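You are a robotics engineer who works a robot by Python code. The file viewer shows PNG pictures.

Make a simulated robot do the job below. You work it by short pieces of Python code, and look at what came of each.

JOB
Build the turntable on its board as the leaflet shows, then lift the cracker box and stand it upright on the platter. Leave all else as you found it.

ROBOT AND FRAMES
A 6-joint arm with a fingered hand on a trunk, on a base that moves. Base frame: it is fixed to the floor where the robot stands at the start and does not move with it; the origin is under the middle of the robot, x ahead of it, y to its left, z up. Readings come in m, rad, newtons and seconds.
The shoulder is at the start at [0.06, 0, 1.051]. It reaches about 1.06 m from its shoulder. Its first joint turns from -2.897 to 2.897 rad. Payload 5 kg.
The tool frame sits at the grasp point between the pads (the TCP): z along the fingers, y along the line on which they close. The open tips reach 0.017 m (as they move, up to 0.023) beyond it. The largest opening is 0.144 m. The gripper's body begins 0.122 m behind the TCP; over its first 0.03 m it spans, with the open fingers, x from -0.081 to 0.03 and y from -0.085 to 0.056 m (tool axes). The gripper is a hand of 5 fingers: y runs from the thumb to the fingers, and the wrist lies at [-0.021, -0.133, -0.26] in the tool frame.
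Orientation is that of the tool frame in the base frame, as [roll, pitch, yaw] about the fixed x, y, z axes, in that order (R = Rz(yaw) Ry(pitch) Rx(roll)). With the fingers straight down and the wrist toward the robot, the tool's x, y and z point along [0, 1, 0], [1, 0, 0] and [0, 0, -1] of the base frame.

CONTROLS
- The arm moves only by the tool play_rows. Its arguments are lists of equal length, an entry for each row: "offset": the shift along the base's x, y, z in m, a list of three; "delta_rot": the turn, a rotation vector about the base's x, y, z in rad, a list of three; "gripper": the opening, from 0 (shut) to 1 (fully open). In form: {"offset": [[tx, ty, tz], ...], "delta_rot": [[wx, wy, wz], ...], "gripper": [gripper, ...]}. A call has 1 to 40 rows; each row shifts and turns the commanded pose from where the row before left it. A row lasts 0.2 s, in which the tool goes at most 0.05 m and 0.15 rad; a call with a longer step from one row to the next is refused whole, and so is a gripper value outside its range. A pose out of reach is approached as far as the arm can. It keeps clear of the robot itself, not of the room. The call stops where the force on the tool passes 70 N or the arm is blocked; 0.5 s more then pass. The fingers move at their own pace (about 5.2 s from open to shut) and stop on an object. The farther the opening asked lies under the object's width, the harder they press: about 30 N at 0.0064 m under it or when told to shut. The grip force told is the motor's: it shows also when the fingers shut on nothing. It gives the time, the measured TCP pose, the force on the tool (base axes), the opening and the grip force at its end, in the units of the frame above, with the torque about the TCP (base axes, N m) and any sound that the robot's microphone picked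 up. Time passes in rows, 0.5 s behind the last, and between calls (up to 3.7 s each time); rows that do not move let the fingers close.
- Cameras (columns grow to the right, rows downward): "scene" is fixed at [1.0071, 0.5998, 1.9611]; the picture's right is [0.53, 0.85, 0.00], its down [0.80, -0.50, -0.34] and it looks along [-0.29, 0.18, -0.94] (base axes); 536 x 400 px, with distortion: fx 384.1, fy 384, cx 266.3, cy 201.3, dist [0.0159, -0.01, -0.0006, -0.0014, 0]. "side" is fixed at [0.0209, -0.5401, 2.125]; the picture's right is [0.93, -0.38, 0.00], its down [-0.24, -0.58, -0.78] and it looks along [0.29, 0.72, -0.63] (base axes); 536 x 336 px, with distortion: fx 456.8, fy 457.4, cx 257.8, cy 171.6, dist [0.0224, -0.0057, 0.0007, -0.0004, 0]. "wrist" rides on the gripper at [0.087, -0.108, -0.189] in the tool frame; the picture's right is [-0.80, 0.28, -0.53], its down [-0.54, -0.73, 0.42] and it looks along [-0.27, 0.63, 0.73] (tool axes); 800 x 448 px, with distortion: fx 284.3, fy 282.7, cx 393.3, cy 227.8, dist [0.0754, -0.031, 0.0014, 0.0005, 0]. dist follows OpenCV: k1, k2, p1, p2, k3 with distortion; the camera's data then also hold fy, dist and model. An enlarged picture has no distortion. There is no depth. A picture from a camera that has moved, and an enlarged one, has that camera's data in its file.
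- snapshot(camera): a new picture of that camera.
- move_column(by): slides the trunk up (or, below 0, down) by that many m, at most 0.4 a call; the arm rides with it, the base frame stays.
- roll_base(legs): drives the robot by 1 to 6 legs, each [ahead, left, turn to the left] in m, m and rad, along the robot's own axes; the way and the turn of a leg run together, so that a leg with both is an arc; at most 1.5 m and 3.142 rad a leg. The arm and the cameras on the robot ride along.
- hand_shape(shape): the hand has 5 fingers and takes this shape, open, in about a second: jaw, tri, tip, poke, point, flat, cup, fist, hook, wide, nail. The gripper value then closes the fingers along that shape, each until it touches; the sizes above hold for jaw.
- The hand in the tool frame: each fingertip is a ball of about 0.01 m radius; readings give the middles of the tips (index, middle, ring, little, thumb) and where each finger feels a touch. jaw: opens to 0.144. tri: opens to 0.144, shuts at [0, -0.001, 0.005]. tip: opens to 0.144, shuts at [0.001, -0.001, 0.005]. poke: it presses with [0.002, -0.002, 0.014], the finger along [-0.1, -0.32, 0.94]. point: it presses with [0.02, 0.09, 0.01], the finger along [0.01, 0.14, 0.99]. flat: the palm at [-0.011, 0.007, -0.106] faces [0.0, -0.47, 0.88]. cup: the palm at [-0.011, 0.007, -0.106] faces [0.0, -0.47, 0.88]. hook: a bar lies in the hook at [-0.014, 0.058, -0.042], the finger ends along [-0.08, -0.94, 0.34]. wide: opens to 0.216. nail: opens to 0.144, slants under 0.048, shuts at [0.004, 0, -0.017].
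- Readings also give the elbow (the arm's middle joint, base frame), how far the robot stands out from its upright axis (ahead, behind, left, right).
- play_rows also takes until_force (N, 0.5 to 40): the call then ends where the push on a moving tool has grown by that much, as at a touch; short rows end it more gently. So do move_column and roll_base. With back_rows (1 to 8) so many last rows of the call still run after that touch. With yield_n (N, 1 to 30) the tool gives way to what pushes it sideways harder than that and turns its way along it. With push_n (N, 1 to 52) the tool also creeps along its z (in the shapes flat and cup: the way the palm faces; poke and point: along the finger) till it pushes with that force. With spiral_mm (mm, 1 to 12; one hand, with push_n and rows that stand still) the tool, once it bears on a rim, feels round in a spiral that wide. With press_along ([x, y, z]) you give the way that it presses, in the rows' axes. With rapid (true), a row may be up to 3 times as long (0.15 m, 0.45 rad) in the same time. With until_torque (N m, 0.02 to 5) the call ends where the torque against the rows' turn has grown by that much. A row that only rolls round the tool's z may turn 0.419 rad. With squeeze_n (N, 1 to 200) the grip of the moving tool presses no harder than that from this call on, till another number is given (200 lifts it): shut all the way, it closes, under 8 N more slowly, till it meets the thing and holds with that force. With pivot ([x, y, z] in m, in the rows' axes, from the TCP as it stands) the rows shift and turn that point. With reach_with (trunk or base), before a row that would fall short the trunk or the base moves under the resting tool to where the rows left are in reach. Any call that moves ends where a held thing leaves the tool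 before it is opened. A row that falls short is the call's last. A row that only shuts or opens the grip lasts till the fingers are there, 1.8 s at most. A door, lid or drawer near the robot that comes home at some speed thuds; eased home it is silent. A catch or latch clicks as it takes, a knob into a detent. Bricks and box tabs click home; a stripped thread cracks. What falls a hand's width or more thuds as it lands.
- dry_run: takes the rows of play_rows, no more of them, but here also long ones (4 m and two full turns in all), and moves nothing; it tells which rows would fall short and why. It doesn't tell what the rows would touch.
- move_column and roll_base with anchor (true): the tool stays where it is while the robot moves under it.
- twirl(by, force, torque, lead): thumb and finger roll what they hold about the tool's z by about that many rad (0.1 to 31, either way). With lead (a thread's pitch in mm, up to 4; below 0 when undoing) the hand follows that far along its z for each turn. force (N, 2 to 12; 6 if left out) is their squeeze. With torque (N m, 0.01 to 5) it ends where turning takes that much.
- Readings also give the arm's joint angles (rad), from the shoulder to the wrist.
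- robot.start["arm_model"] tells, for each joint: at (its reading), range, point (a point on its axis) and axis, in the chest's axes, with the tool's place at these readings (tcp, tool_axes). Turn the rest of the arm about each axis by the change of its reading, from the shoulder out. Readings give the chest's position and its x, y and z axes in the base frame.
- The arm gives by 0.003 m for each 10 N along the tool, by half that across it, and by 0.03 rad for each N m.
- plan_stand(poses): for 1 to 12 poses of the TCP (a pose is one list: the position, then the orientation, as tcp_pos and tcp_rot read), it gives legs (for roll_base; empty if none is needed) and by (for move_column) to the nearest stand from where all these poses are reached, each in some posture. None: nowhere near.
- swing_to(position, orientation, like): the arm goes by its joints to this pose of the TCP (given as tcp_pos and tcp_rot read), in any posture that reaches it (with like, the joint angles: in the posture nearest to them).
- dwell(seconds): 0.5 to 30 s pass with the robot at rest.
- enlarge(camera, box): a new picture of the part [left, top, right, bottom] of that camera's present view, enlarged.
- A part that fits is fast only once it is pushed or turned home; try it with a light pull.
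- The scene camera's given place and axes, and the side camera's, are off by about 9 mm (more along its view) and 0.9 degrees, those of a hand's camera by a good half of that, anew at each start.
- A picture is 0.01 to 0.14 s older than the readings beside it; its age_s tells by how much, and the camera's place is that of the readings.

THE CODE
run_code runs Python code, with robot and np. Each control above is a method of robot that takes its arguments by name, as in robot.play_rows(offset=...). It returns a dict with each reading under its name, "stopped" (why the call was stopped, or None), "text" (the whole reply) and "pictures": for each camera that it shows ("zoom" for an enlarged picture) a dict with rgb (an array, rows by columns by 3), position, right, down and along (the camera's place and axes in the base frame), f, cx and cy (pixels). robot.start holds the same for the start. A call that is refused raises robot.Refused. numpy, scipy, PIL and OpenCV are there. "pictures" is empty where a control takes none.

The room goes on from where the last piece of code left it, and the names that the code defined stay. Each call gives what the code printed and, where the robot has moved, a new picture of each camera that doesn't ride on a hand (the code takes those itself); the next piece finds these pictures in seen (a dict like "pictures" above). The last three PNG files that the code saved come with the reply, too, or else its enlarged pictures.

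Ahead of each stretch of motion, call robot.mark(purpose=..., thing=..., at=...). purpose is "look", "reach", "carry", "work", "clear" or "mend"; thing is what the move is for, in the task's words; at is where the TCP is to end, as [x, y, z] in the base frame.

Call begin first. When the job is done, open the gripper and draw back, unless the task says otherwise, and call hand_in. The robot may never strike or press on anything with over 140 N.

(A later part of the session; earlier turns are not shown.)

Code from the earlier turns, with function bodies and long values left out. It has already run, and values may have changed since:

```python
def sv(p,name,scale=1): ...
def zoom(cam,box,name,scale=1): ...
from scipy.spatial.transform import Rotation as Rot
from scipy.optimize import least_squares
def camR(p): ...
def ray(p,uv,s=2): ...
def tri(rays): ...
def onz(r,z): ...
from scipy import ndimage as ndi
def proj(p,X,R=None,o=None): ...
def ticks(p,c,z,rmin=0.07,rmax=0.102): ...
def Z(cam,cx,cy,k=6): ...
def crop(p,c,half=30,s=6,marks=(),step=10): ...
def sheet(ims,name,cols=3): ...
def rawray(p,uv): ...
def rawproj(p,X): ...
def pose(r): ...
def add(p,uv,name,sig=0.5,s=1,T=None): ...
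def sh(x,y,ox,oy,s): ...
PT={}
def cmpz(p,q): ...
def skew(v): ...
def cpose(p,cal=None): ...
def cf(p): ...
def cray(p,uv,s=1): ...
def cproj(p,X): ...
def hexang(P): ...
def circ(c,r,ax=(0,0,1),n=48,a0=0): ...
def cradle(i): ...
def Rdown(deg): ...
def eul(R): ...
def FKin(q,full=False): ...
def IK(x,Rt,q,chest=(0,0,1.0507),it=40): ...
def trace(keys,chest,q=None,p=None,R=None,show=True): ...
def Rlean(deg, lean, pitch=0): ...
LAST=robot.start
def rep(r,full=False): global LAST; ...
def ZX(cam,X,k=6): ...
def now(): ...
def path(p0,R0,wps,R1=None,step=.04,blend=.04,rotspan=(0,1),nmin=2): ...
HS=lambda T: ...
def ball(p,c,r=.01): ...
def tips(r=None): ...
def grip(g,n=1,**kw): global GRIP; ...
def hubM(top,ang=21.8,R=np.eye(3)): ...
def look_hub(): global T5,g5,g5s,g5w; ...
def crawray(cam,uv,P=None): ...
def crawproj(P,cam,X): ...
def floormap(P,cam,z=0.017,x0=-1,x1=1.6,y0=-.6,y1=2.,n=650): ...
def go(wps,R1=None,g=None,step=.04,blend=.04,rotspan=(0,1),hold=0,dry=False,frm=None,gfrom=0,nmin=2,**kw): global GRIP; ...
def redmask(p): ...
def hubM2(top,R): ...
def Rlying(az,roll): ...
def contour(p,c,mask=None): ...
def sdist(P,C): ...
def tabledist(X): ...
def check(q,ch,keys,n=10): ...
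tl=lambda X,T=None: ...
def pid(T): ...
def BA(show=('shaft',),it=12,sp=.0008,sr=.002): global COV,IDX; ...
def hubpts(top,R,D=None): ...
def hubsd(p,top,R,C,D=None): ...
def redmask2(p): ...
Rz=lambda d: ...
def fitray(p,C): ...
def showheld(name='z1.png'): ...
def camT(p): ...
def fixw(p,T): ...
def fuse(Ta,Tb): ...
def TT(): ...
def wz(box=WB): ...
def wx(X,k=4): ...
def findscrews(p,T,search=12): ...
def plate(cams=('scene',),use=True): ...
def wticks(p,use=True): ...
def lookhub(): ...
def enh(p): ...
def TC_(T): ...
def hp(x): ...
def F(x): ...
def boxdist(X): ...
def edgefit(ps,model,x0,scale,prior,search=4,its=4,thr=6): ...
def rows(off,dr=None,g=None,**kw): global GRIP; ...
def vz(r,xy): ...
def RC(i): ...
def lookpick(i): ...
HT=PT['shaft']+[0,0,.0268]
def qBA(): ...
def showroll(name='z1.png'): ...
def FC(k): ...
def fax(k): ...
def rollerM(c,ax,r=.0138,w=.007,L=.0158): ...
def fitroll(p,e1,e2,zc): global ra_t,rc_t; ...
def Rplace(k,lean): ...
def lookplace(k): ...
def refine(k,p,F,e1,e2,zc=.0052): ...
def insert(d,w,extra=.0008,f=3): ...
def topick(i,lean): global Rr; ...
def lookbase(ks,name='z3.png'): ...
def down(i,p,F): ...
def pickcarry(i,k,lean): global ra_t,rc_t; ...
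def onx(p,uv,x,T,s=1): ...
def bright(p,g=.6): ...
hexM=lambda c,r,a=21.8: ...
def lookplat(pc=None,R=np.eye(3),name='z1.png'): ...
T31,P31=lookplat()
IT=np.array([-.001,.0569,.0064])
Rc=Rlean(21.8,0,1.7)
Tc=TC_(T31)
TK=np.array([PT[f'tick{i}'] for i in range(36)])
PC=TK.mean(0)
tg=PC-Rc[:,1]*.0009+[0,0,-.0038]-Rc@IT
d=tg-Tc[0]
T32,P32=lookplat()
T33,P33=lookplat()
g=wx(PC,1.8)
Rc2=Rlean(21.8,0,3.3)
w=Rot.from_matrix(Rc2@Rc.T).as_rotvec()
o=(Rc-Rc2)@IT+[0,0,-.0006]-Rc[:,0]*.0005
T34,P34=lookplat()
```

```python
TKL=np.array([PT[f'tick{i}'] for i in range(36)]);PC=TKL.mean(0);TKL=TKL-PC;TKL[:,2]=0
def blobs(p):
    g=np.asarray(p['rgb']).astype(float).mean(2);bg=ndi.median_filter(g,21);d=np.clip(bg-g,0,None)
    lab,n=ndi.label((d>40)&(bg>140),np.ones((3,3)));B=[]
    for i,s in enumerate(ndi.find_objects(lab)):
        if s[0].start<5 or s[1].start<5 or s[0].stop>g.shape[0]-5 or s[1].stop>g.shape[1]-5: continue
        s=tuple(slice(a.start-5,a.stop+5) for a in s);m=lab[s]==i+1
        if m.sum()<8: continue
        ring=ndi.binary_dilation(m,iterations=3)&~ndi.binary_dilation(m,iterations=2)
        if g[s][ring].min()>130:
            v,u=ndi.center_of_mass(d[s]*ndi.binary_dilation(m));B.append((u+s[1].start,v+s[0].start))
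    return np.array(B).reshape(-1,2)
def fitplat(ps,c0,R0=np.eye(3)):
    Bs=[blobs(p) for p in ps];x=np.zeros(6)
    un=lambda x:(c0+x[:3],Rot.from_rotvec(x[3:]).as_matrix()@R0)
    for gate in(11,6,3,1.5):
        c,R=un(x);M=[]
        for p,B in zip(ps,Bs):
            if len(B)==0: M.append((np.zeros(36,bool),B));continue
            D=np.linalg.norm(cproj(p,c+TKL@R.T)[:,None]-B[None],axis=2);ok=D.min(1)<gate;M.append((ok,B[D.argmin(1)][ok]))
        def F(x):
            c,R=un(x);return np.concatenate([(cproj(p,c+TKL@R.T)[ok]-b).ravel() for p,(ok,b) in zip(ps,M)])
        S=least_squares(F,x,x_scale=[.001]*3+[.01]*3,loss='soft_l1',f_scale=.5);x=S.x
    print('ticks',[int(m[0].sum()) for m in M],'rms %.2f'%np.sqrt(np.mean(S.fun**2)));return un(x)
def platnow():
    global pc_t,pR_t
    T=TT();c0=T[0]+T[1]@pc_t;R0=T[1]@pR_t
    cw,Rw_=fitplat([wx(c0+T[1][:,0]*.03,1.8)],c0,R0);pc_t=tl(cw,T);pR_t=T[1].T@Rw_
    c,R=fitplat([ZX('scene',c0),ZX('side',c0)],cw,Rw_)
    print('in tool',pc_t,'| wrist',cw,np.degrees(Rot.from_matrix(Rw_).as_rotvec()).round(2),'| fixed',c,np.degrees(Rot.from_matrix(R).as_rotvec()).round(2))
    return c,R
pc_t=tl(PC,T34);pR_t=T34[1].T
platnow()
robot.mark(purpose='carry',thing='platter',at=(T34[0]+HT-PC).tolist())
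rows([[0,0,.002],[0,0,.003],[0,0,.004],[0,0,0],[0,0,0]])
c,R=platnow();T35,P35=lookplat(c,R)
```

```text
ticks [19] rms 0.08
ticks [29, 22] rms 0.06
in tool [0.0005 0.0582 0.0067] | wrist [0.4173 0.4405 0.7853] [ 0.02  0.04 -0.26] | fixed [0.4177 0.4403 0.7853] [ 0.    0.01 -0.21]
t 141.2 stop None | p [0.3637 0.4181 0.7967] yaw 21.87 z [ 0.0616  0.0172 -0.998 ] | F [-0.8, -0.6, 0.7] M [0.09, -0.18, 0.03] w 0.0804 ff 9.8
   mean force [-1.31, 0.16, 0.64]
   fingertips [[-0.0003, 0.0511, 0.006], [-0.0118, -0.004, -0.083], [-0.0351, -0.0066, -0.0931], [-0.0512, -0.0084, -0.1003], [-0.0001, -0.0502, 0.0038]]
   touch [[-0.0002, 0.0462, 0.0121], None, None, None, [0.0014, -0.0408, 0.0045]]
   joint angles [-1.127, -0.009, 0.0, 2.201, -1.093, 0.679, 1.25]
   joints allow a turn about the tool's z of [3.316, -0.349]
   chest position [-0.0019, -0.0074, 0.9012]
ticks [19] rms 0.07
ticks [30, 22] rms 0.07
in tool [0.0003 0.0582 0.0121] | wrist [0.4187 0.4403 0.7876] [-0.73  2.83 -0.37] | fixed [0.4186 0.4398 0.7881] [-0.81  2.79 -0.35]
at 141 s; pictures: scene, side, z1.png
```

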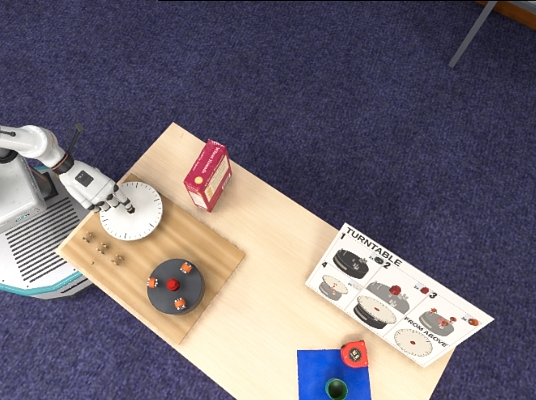

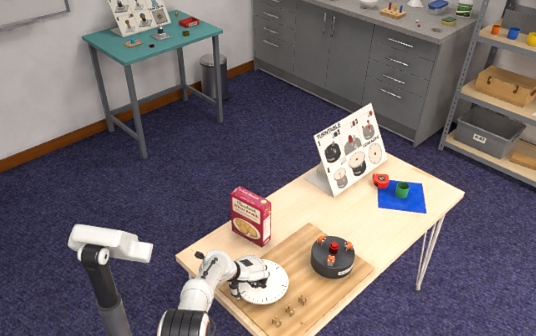

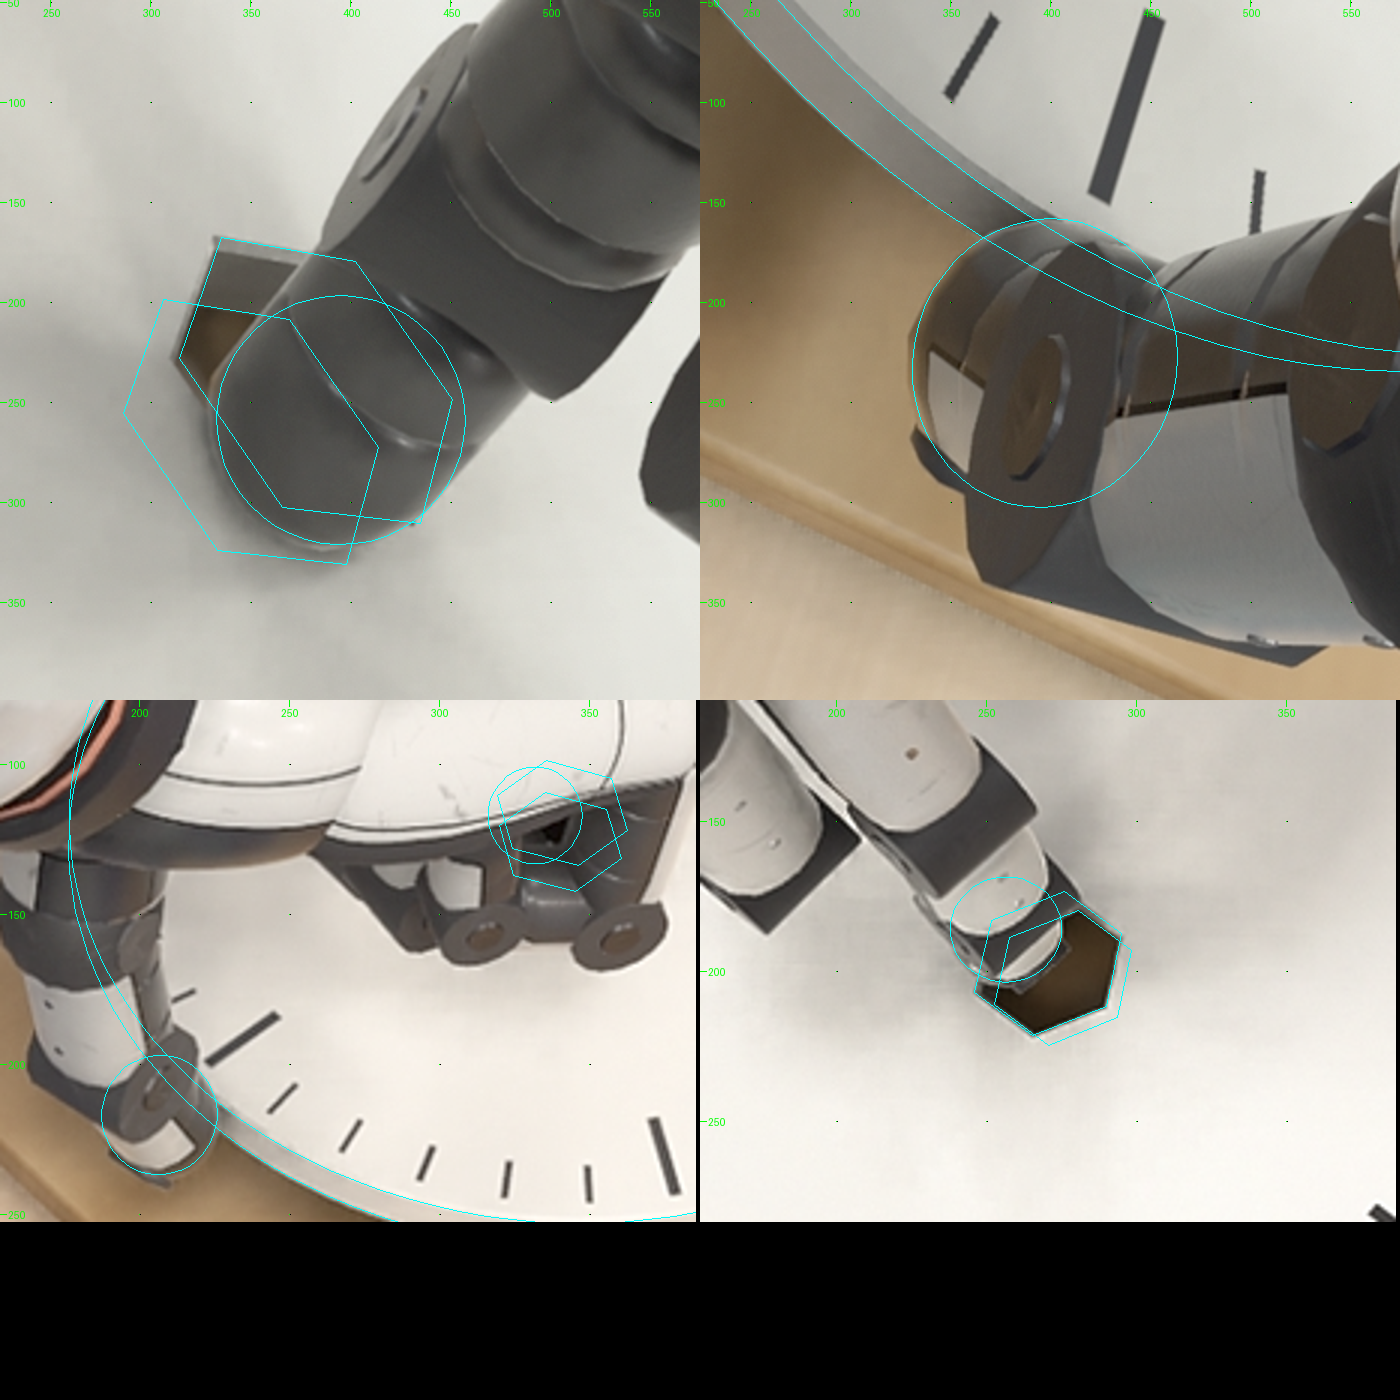

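```python
r=rep(robot.dwell(seconds=1.0),True)
c,R=platnow()
```

```text
time_s: 142.2
tcp_pos: [0.3637, 0.418, 0.7965]
tcp_rot: [3.076, 0.007, 1.952]
ft_force: [-0.4, 0.7, 1.3]
mean force: [-0.97, -0.01, 0.52]
moment: [0.09, -0.23, 0.06]
grip_width: 0.0803
finger_force: 9.5
shape: tip
fingertips: [[-0.0003, 0.0511, 0.006], [-0.0118, -0.004, -0.083], [-0.0351, -0.0066, -0.0931], [-0.0512, -0.0084, -0.1003], [-0.0001, -0.0502, 0.0038]]
touch: [[-0.0004, 0.0457, 0.0112], -, -, -, [0.0007, -0.0413, 0.005]]
joint angles: [-1.129, -0.009, 0.0, 2.201, -1.096, 0.679, 1.253]
elbow: [0.075, 0.0234, 1.2553]
trunk travel left (down, up): [-0.31, 0.28]
robot x, y, heading: [0.0016, -0.0101, -0.02]
stands out: [0.429, 0.319, 0.482, 0.319]
chest position: [-0.0019, -0.0074, 0.9012]
chest axes: [[0.9999, -0.015, 0.0], [0.015, 0.9999, -0.0013], [0.0, 0.0013, 1.0]]
ticks [19] rms 0.08
ticks [30, 22] rms 0.08
in tool [0.0004 0.0582 0.0121] | wrist [0.4186 0.4403 0.7875] [-0.67  2.72 -0.34] | fixed [0.4186 0.4397 0.7879] [-0.72  2.66 -0.34]
at 142 s; pictures: scene, side, 424_zoom.png, 425_zoom.png, 426_zoom.png
```

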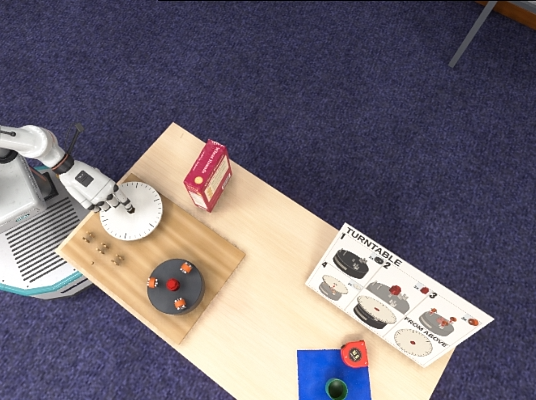

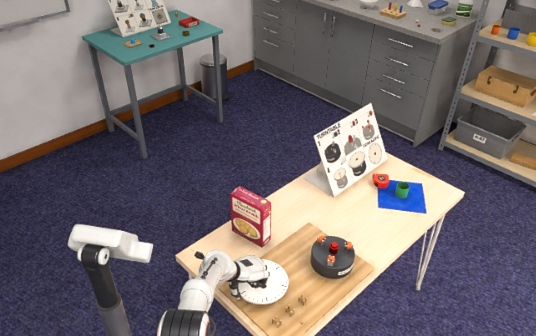

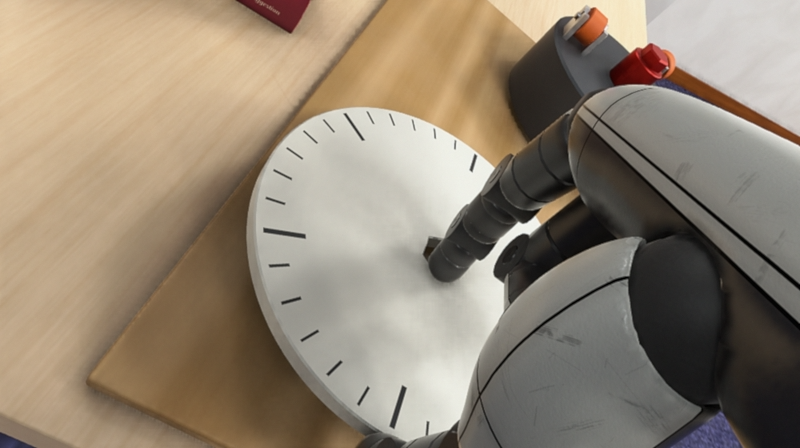

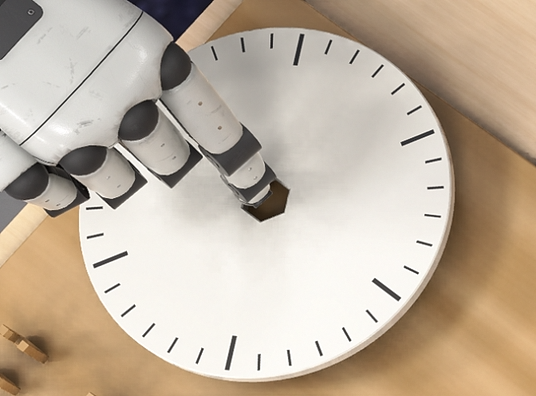

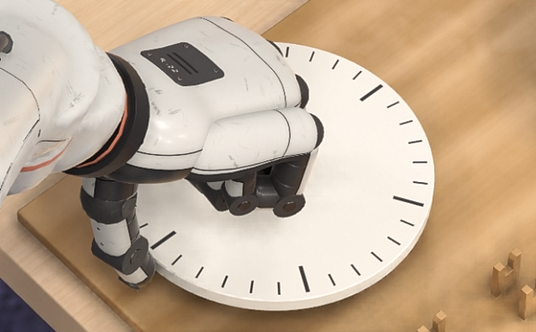

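```python
robot.mark(purpose='mend',thing='platter',at=(T34[0]-[0,0,.003]).tolist())
T=TT();yh=Rdown(21.8)[:,1];piv=PC+yh*.055-[0,0,.01]
w=-Rot.from_matrix(R).as_rotvec();w[2]=0;o=Rot.from_rotvec(w).apply(T[0]-piv)+piv-T[0];print(o,w)
rows([o/2,o/2],[w/2,w/2])
grip(.655,1)
pc_t=tl(PC,TT());pR_t=TT()[1].T
c,R=platnow();plate(('scene','side'));qBA();T36,P36=lookplat(c,R)
```

```text
[-0.0008 -0.0002 -0.0054] [ 0.0126 -0.0463  0.    ]
t 143.1 stop None | p [0.3641 0.4199 0.7934] yaw 22.24 z [ 0.1065  0.0338 -0.9937] | F [0.4, 0.0, 4.6] M [0.01, 0.04, 0.11] w 0.0749 ff 9.8
   fingertips [[0.0, 0.0491, 0.0064], [-0.0118, -0.004, -0.083], [-0.0351, -0.0066, -0.0931], [-0.0512, -0.0084, -0.1003], [-0.0007, -0.0469, 0.0031]]
   touch [[-0.0044, 0.0503, 0.0145], None, None, None, [0.0009, -0.0375, 0.0051]]
   joint angles [-1.152, -0.012, 0.0, 2.234, -1.216, 0.674, 1.382]
   joints allow a turn about the tool's z of [3.142, -0.349]
   chest position [-0.002, -0.0075, 0.9012]
t 145.4 stop None | p [0.362  0.4202 0.7937] yaw 22.30 z [ 0.1092  0.035  -0.9934] | F [-0.7, 0.1, 0.3] M [0.0, 0.0, 0.0] w 0.096 ff 0.1
   mean force [-0.27, -0.43, -0.14]
   fingertips [[0.0012, 0.0571, 0.0058], [-0.0116, -0.0062, -0.0681], [-0.0349, -0.0101, -0.0831], [-0.052, -0.0112, -0.0919], [0.0002, -0.0595, 0.0042]]
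   joint angles [-1.155, -0.016, 0.0, 2.236, -1.22, 0.675, 1.382]
   joints allow a turn about the tool's z of [3.142, -0.349]
   chest position [-0.0018, -0.0074, 0.9012]
ticks [20] rms 0.10
ticks [30, 24] rms 0.06
in tool [-0.0018  0.0612  0.0166] | wrist [0.4203 0.442  0.7845] [ 0.11  0.05 -1.67] | fixed [0.4208 0.441  0.7853] [ 0.    0.01 -1.71]
scene plate off [-1.9   0.87] spread 0.11 True
side plate off [ 1.4  -0.29] spread 0.18 True
rms 0.33468938120156416 step 1.8845083473806058e-14
shaft [0.7163 0.4462 0.8249] [0.0004 0.0003 0.0007] PE [ 0.4 -0.6  0.8  0.4  0.4  0.1]
at 145 s; pictures: scene, side, z1.png
```

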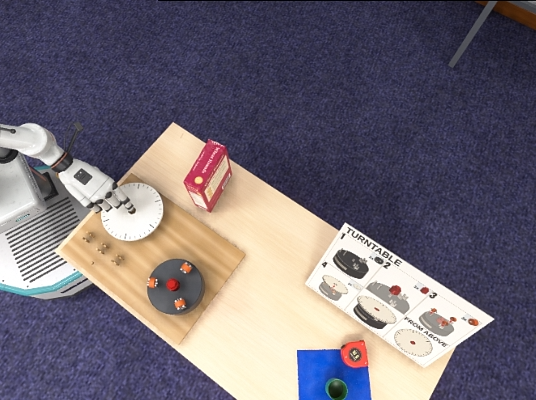

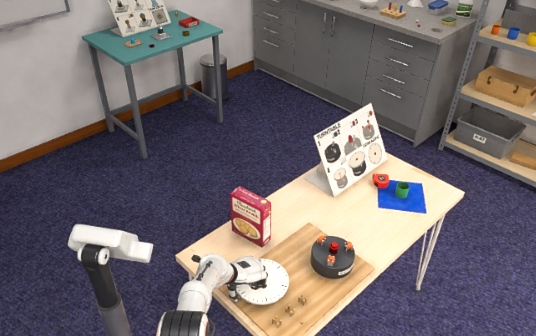

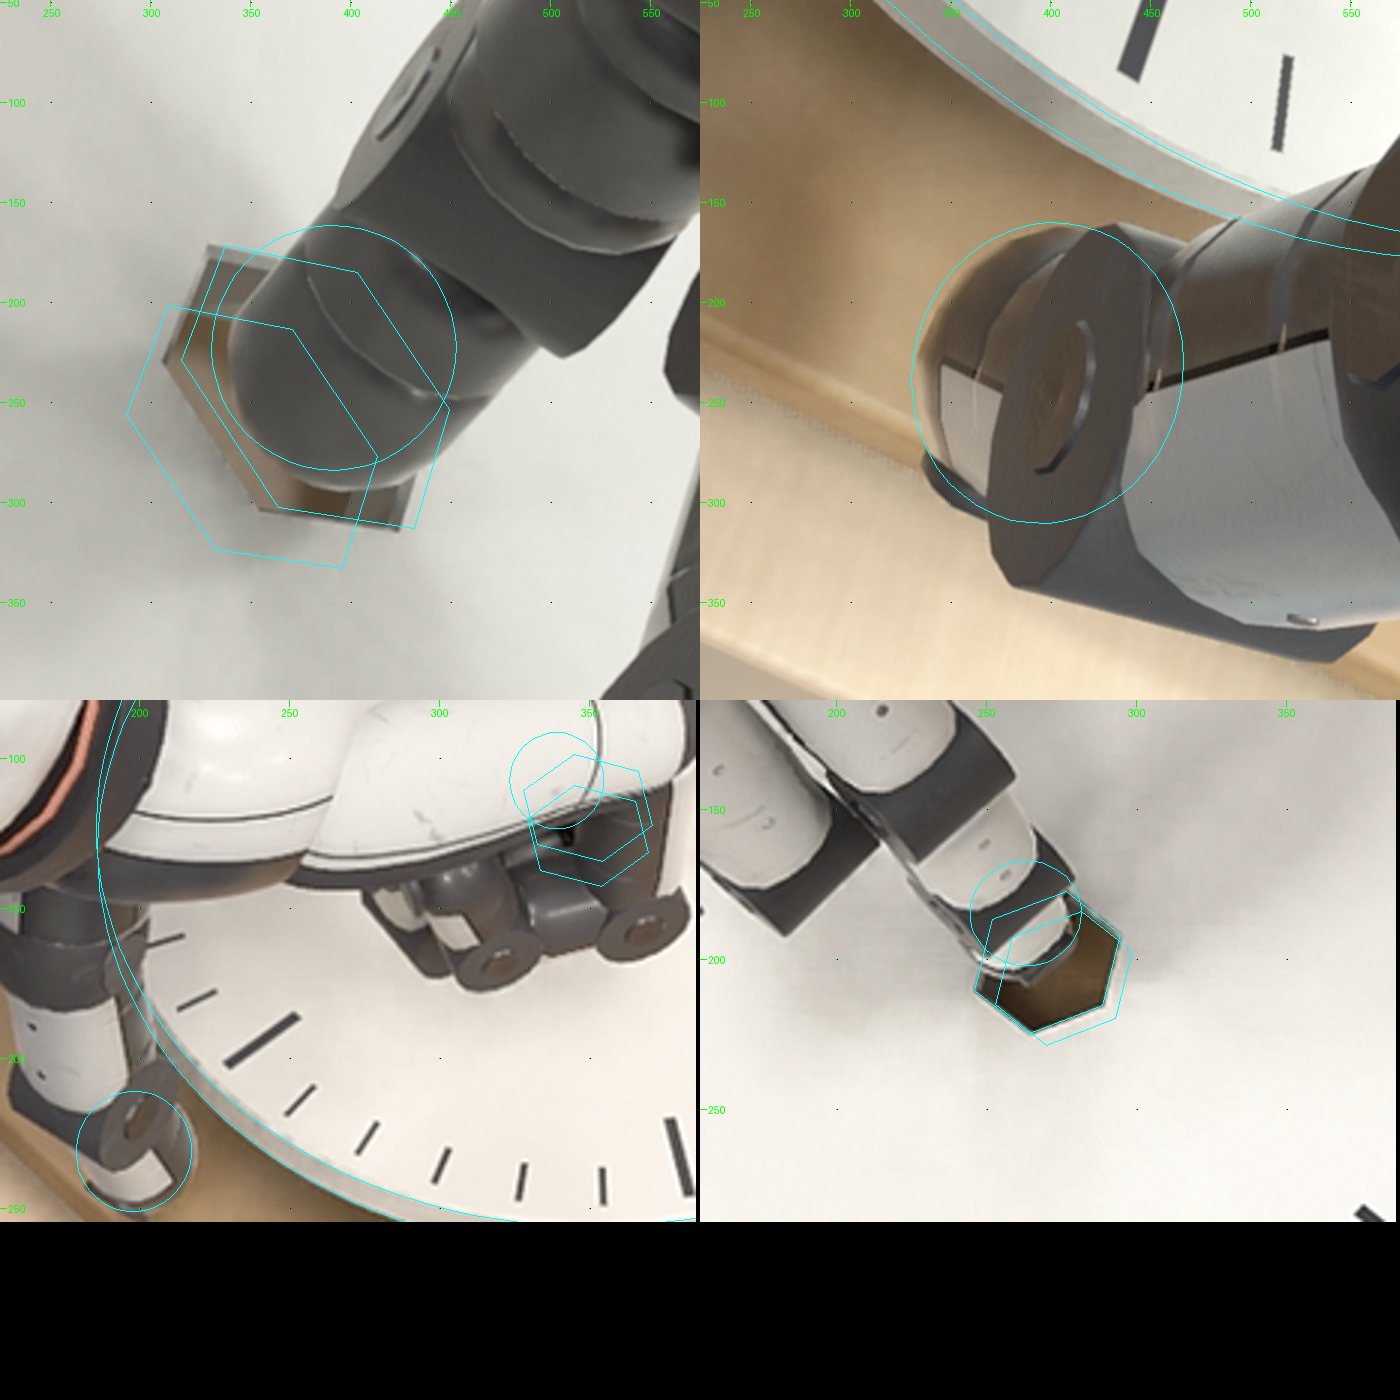

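```python
PC2=c.copy();YP=21.8-1.7
IT=np.array([-.0005,.0571,.006]);Rc=Rlean(YP,0,7.2)
Tc=TC_(T36);p0=PC2-Tc[1]@pc_t;print(p0-Tc[0]);p0=(p0+Tc[0])/2
tg=PC2+[0,0,-.0008]-Rc@IT;d=tg-p0;w=Rot.from_matrix(Rc@Tc[1].T).as_rotvec();print(d,w)
rows([[d[0],d[1],-.001]]+[[0,0,(d[2]+.001)/3]]*3,[w]+[[0,0,0]]*3)
pc_t=tl(PC2,TT());pR_t=TT()[1].T@R
c,R=platnow();T37,P37=lookplat(c,R)
def depth():
    f=np.array(LAST['fingertips']);t=LAST.get('touch') or [None]*5
    print('in platter frame (mm): index',(pR_t.T@(f[0]-pc_t)@Rz(21.8)*1e3).round(1),'thumb',(pR_t.T@(f[4]-pc_t)@Rz(21.8)*1e3).round(1),'touch',[(pR_t.T@(np.array(x)-pc_t)@Rz(21.8)*1e3).round(1) for x in t if x is not None])
depth()
```

```text
[ 0.0001 -0.0004  0.0001]
[ 0.0047  0.0025 -0.0114] [ 0.0122 -0.0072 -0.0377]
t 146.6 stop None | p [0.3673 0.4209 0.7844] yaw 19.64 z [ 0.1179  0.0453 -0.992 ] | F [-1.0, -2.0, 6.5] M [0.15, -0.38, -0.05] w 0.0951 ff 0.1
   fingertips [[-0.0003, 0.0565, 0.0064], [-0.0121, -0.0064, -0.0667], [-0.0349, -0.0101, -0.0799], [-0.0516, -0.0124, -0.0882], [0.0002, -0.0595, 0.0042]]
   touch [[0.001, 0.0635, 0.0165], None, None, None, None]
   joint angles [-1.161, 0.019, 0.0, 2.236, -1.292, 0.688, 1.497]
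   joints allow a turn about the tool's z of [3.142, -0.349]
   chest position [-0.0021, -0.0077, 0.9013]
ticks [18] rms 0.11
ticks [29, 25] rms 0.06
in tool [0.0009 0.0571 0.0057] | wrist [0.421  0.4413 0.7855] [ 0.09  0.01 -1.69] | fixed [0.4208 0.4411 0.7853] [ 0.    0.01 -1.71]
in platter frame (mm): index [-0.5 -1.2 -0.8] thumb [-115.8    0.4  -13.3] touch [array([ 7.8,  0.1, -9.9])]
at 147 s; pictures: scene, side, z1.png
```

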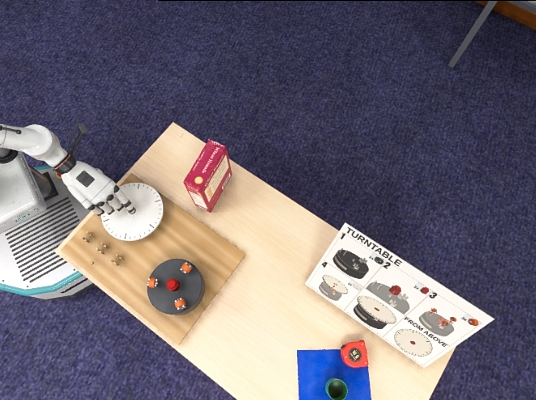

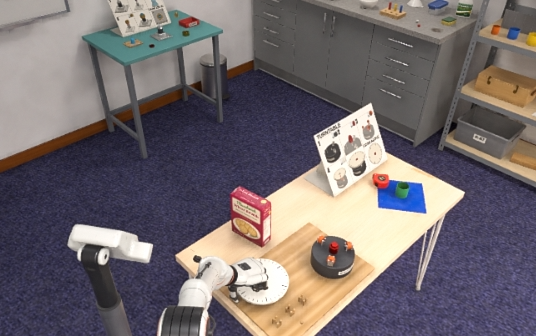

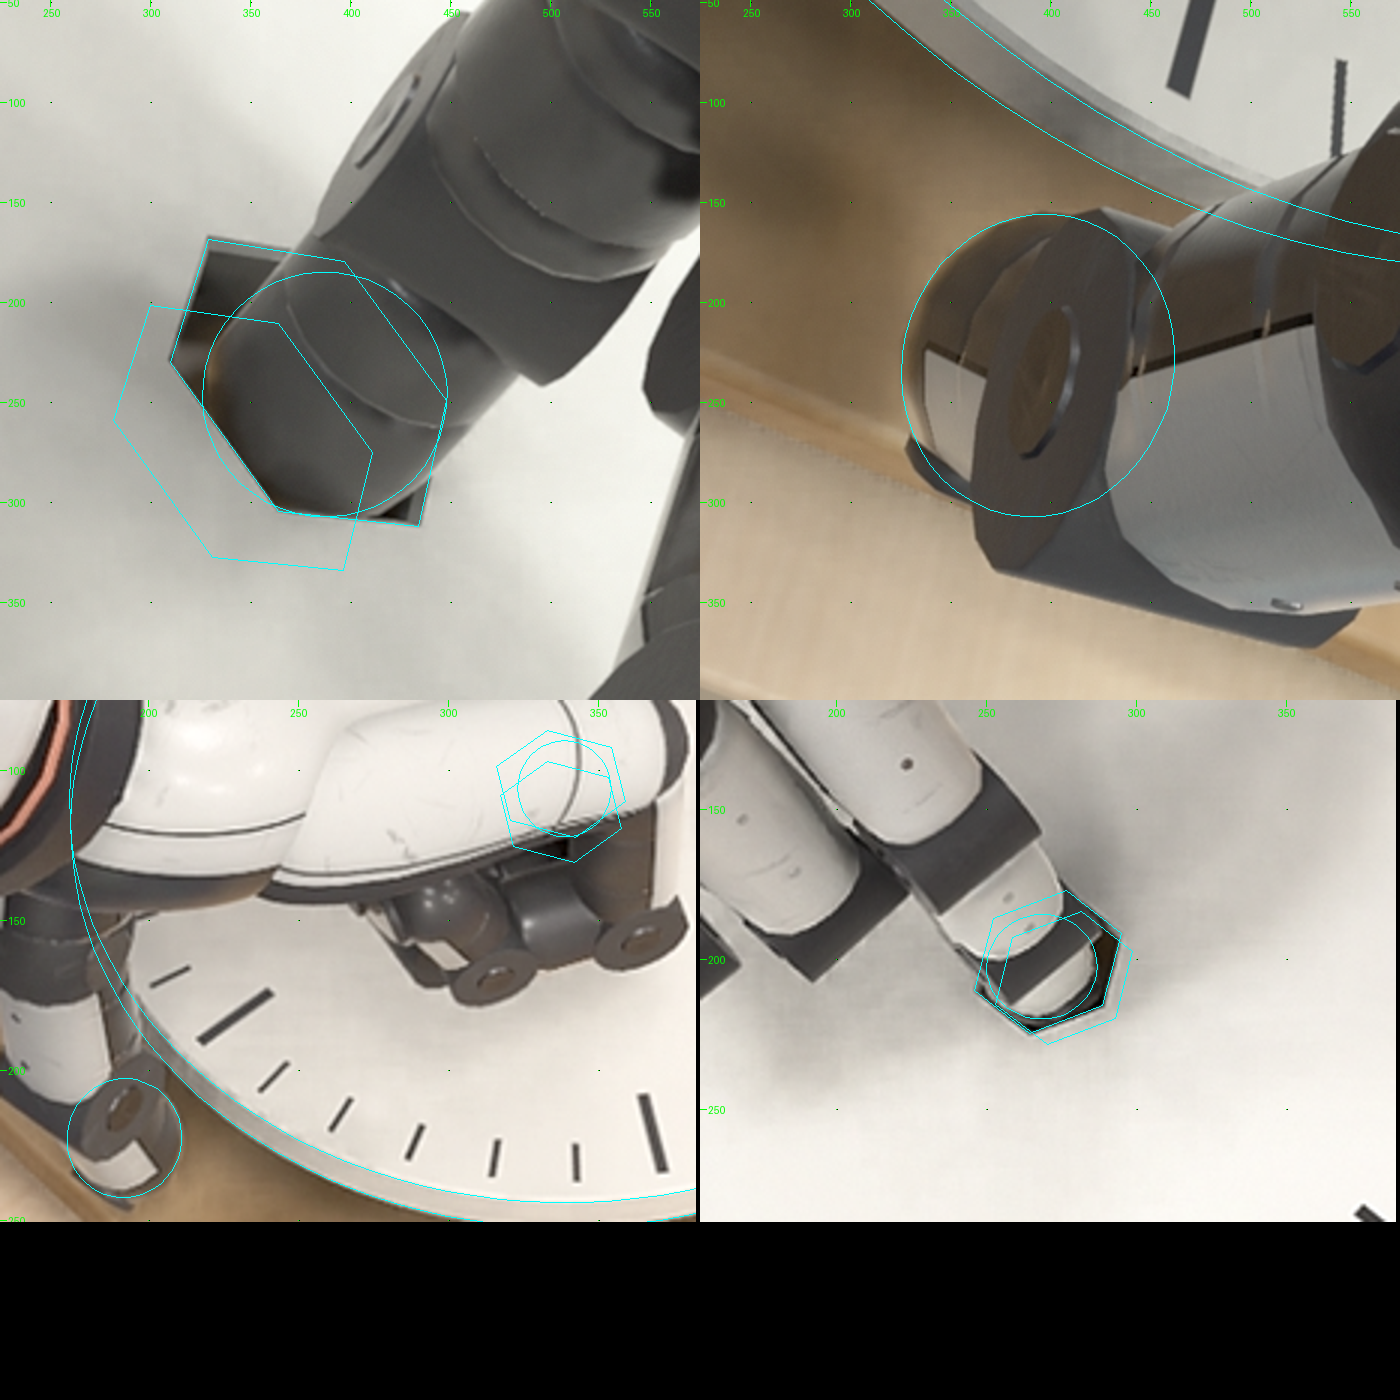

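```python
def pitchrows(p_from,p_to,it,n,dz=0,ex=0):
    Ra,Rb=Rlean(YP,0,p_from),Rlean(YP,0,p_to);w=Rot.from_matrix(Rb@Ra.T).as_rotvec();o=(Ra-Rb)@it+[0,0,dz]+ex
    return [o/n]*n,[w/n]*n
rows(*pitchrows(7.2,5.9,IT,1,.0009,Rc[:,0]*.0003))
grip(0,3,squeeze_n=18)
c,R=platnow();depth();T38,P38=lookplat(c,R)
```

```text
t 147.2 stop None | p [0.3667 0.4195 0.7848] yaw 19.82 z [ 0.1031  0.0393 -0.9939] | F [-0.7, -3.4, 5.9] M [0.12, -0.34, -0.07] w 0.0942 ff 0.0
   fingertips [[0.0005, 0.0573, 0.006], [-0.0121, -0.0064, -0.0667], [-0.0349, -0.0101, -0.0799], [-0.0516, -0.0124, -0.0882], [0.0002, -0.0595, 0.0042]]
   touch [[0.0011, 0.0629, 0.0142], None, None, None, None]
   joint angles [-1.152, 0.017, 0.0, 2.225, -1.243, 0.684, 1.443]
   joints allow a turn about the tool's z of [3.142, -0.349]
   chest position [-0.002, -0.0077, 0.9012]
t 149.1 stop None | p [0.3669 0.4217 0.7852] yaw 19.80 z [ 0.1068  0.0438 -0.9933] | F [1.4, 0.8, 5.0] M [0.15, -0.39, 0.01] w 0.0831 ff 18.3
   mean force [1.44, 0.06, 4.95]
   fingertips [[-0.0009, 0.0549, 0.0054], [-0.012, -0.0059, -0.0794], [-0.0361, -0.0091, -0.0904], [-0.0517, -0.0086, -0.0979], [0.0005, -0.049, 0.004]]
   touch [[-0.0008, 0.0526, 0.0092], None, None, None, [0.0013, -0.0417, 0.0041]]
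   joint angles [-1.152, 0.017, 0.0, 2.225, -1.248, 0.682, 1.45]
   joints allow a turn about the tool's z of [3.142, -0.349]
   chest position [-0.0019, -0.0075, 0.9012]
ticks [19] rms 0.11
ticks [29, 24] rms 0.07
in tool [-0.0004  0.0595  0.0062] | wrist [0.4235 0.4416 0.7856] [ 0.12  0.23 -2.57] | fixed [0.4241 0.4413 0.7856] [-0.07  0.22 -2.58]
in platter frame (mm): index [-4.7 -0.5  0.3] thumb [-108.    -0.3  -10.4] touch [array([-6.5, -0.5, -3.8]), array([-100.8,    0.6,   -9.7])]
at 149 s; pictures: scene, side, z1.png
```

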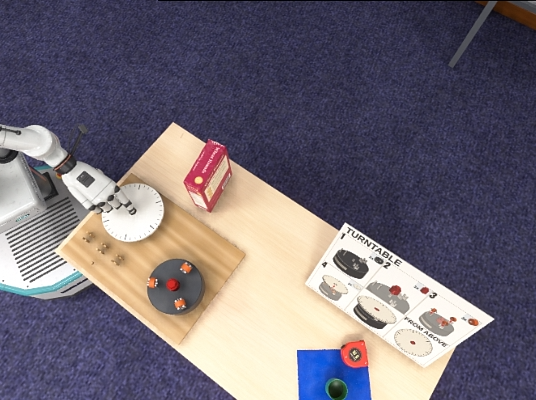

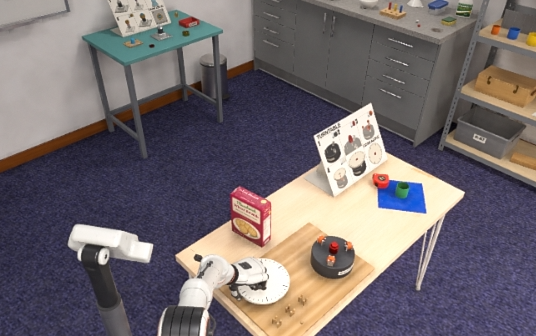

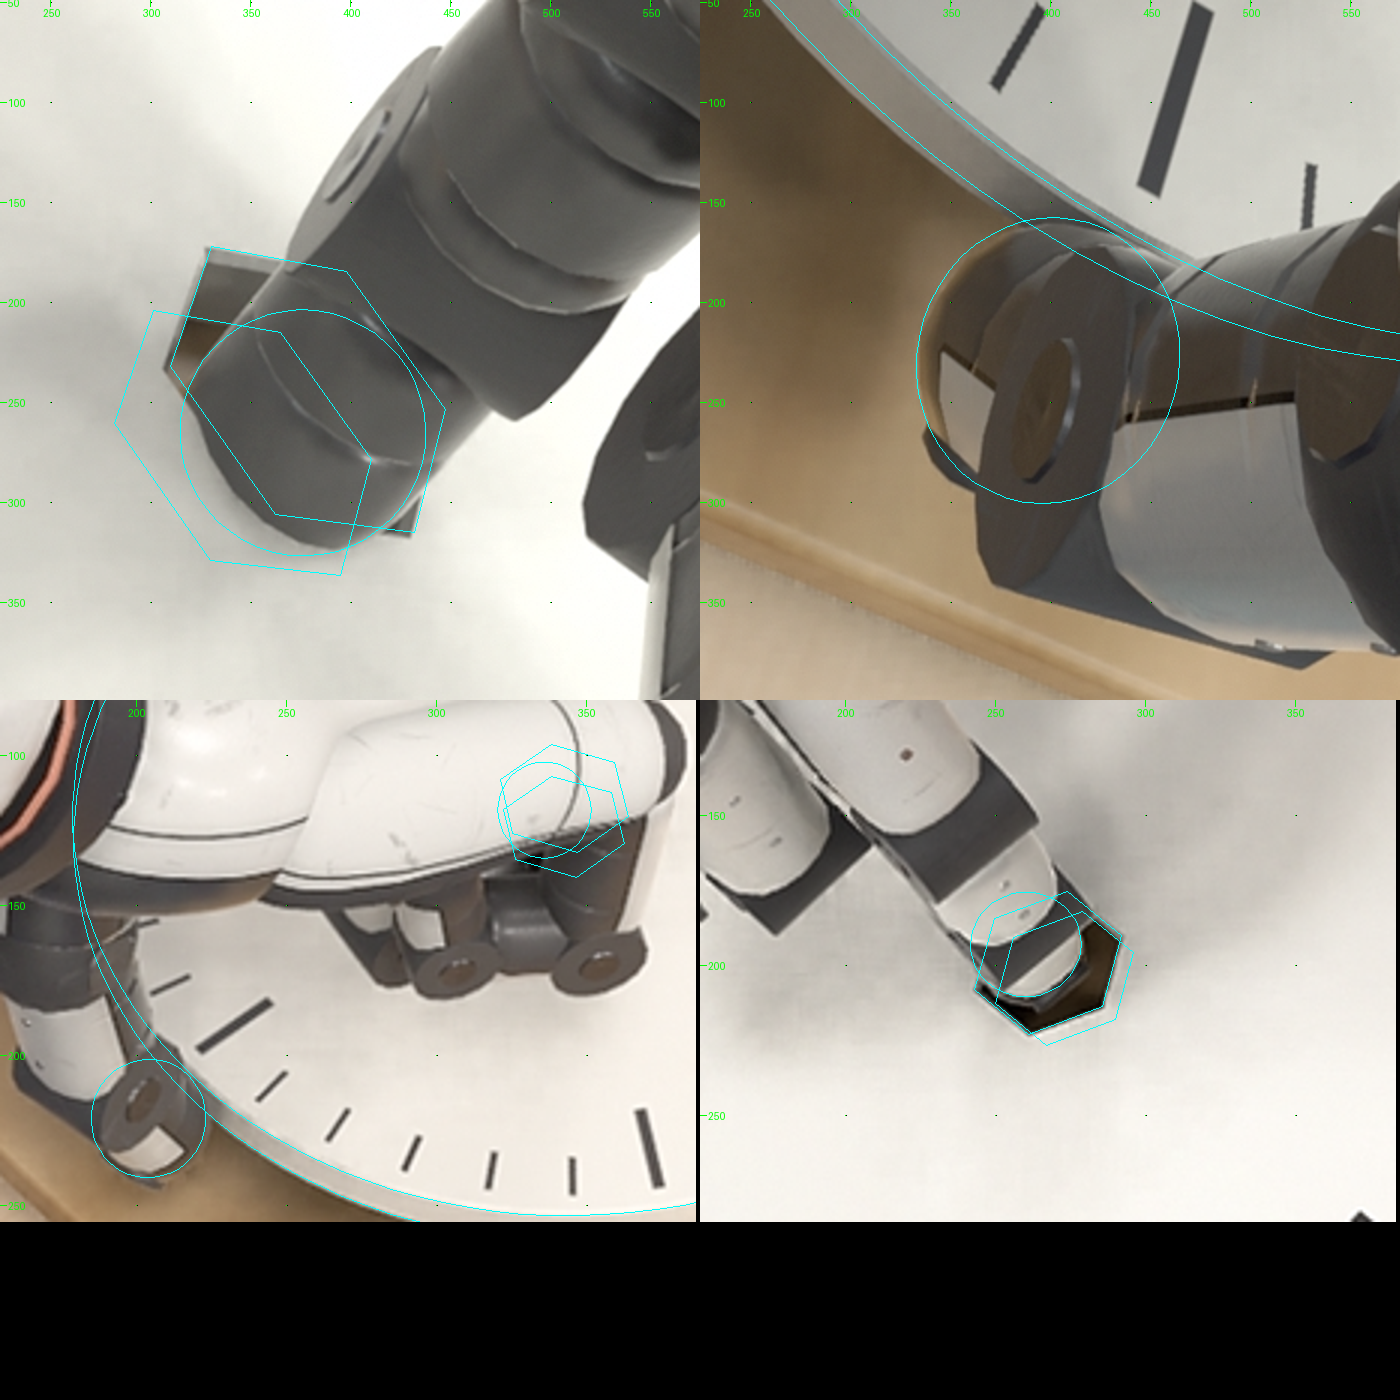

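```python
import inspect
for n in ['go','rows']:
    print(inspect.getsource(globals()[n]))
c,R=platnow();depth()
_=lookplat(c,R)
sv(robot.snapshot(camera='scene')['pictures']['scene'],'z2.png',2)
sv(robot.snapshot(camera='wrist')['pictures']['wrist'],'z3.png',1.3)
```

```text
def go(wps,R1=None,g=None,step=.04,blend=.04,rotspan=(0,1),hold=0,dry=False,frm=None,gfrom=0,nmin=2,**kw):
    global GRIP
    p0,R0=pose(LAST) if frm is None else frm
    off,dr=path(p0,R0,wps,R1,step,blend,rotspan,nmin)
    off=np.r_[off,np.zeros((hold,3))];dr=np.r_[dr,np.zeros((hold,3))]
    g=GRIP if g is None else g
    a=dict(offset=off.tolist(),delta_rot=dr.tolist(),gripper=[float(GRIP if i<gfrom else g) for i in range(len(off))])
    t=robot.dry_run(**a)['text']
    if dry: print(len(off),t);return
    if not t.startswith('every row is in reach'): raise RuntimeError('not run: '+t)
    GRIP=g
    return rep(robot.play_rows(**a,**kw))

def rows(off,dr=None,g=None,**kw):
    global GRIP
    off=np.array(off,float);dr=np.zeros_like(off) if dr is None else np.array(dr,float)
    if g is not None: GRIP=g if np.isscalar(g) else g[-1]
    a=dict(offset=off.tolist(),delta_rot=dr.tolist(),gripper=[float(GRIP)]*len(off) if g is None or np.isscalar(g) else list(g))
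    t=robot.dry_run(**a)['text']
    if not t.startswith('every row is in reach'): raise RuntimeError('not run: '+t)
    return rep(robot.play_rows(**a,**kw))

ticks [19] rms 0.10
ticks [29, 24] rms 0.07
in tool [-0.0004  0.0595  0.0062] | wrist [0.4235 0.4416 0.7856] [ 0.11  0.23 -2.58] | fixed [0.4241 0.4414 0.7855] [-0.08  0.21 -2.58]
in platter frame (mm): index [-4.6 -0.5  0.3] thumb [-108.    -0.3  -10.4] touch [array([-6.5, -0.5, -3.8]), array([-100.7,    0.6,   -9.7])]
at 149 s; pictures: z1.png, z2.png, z3.png
```

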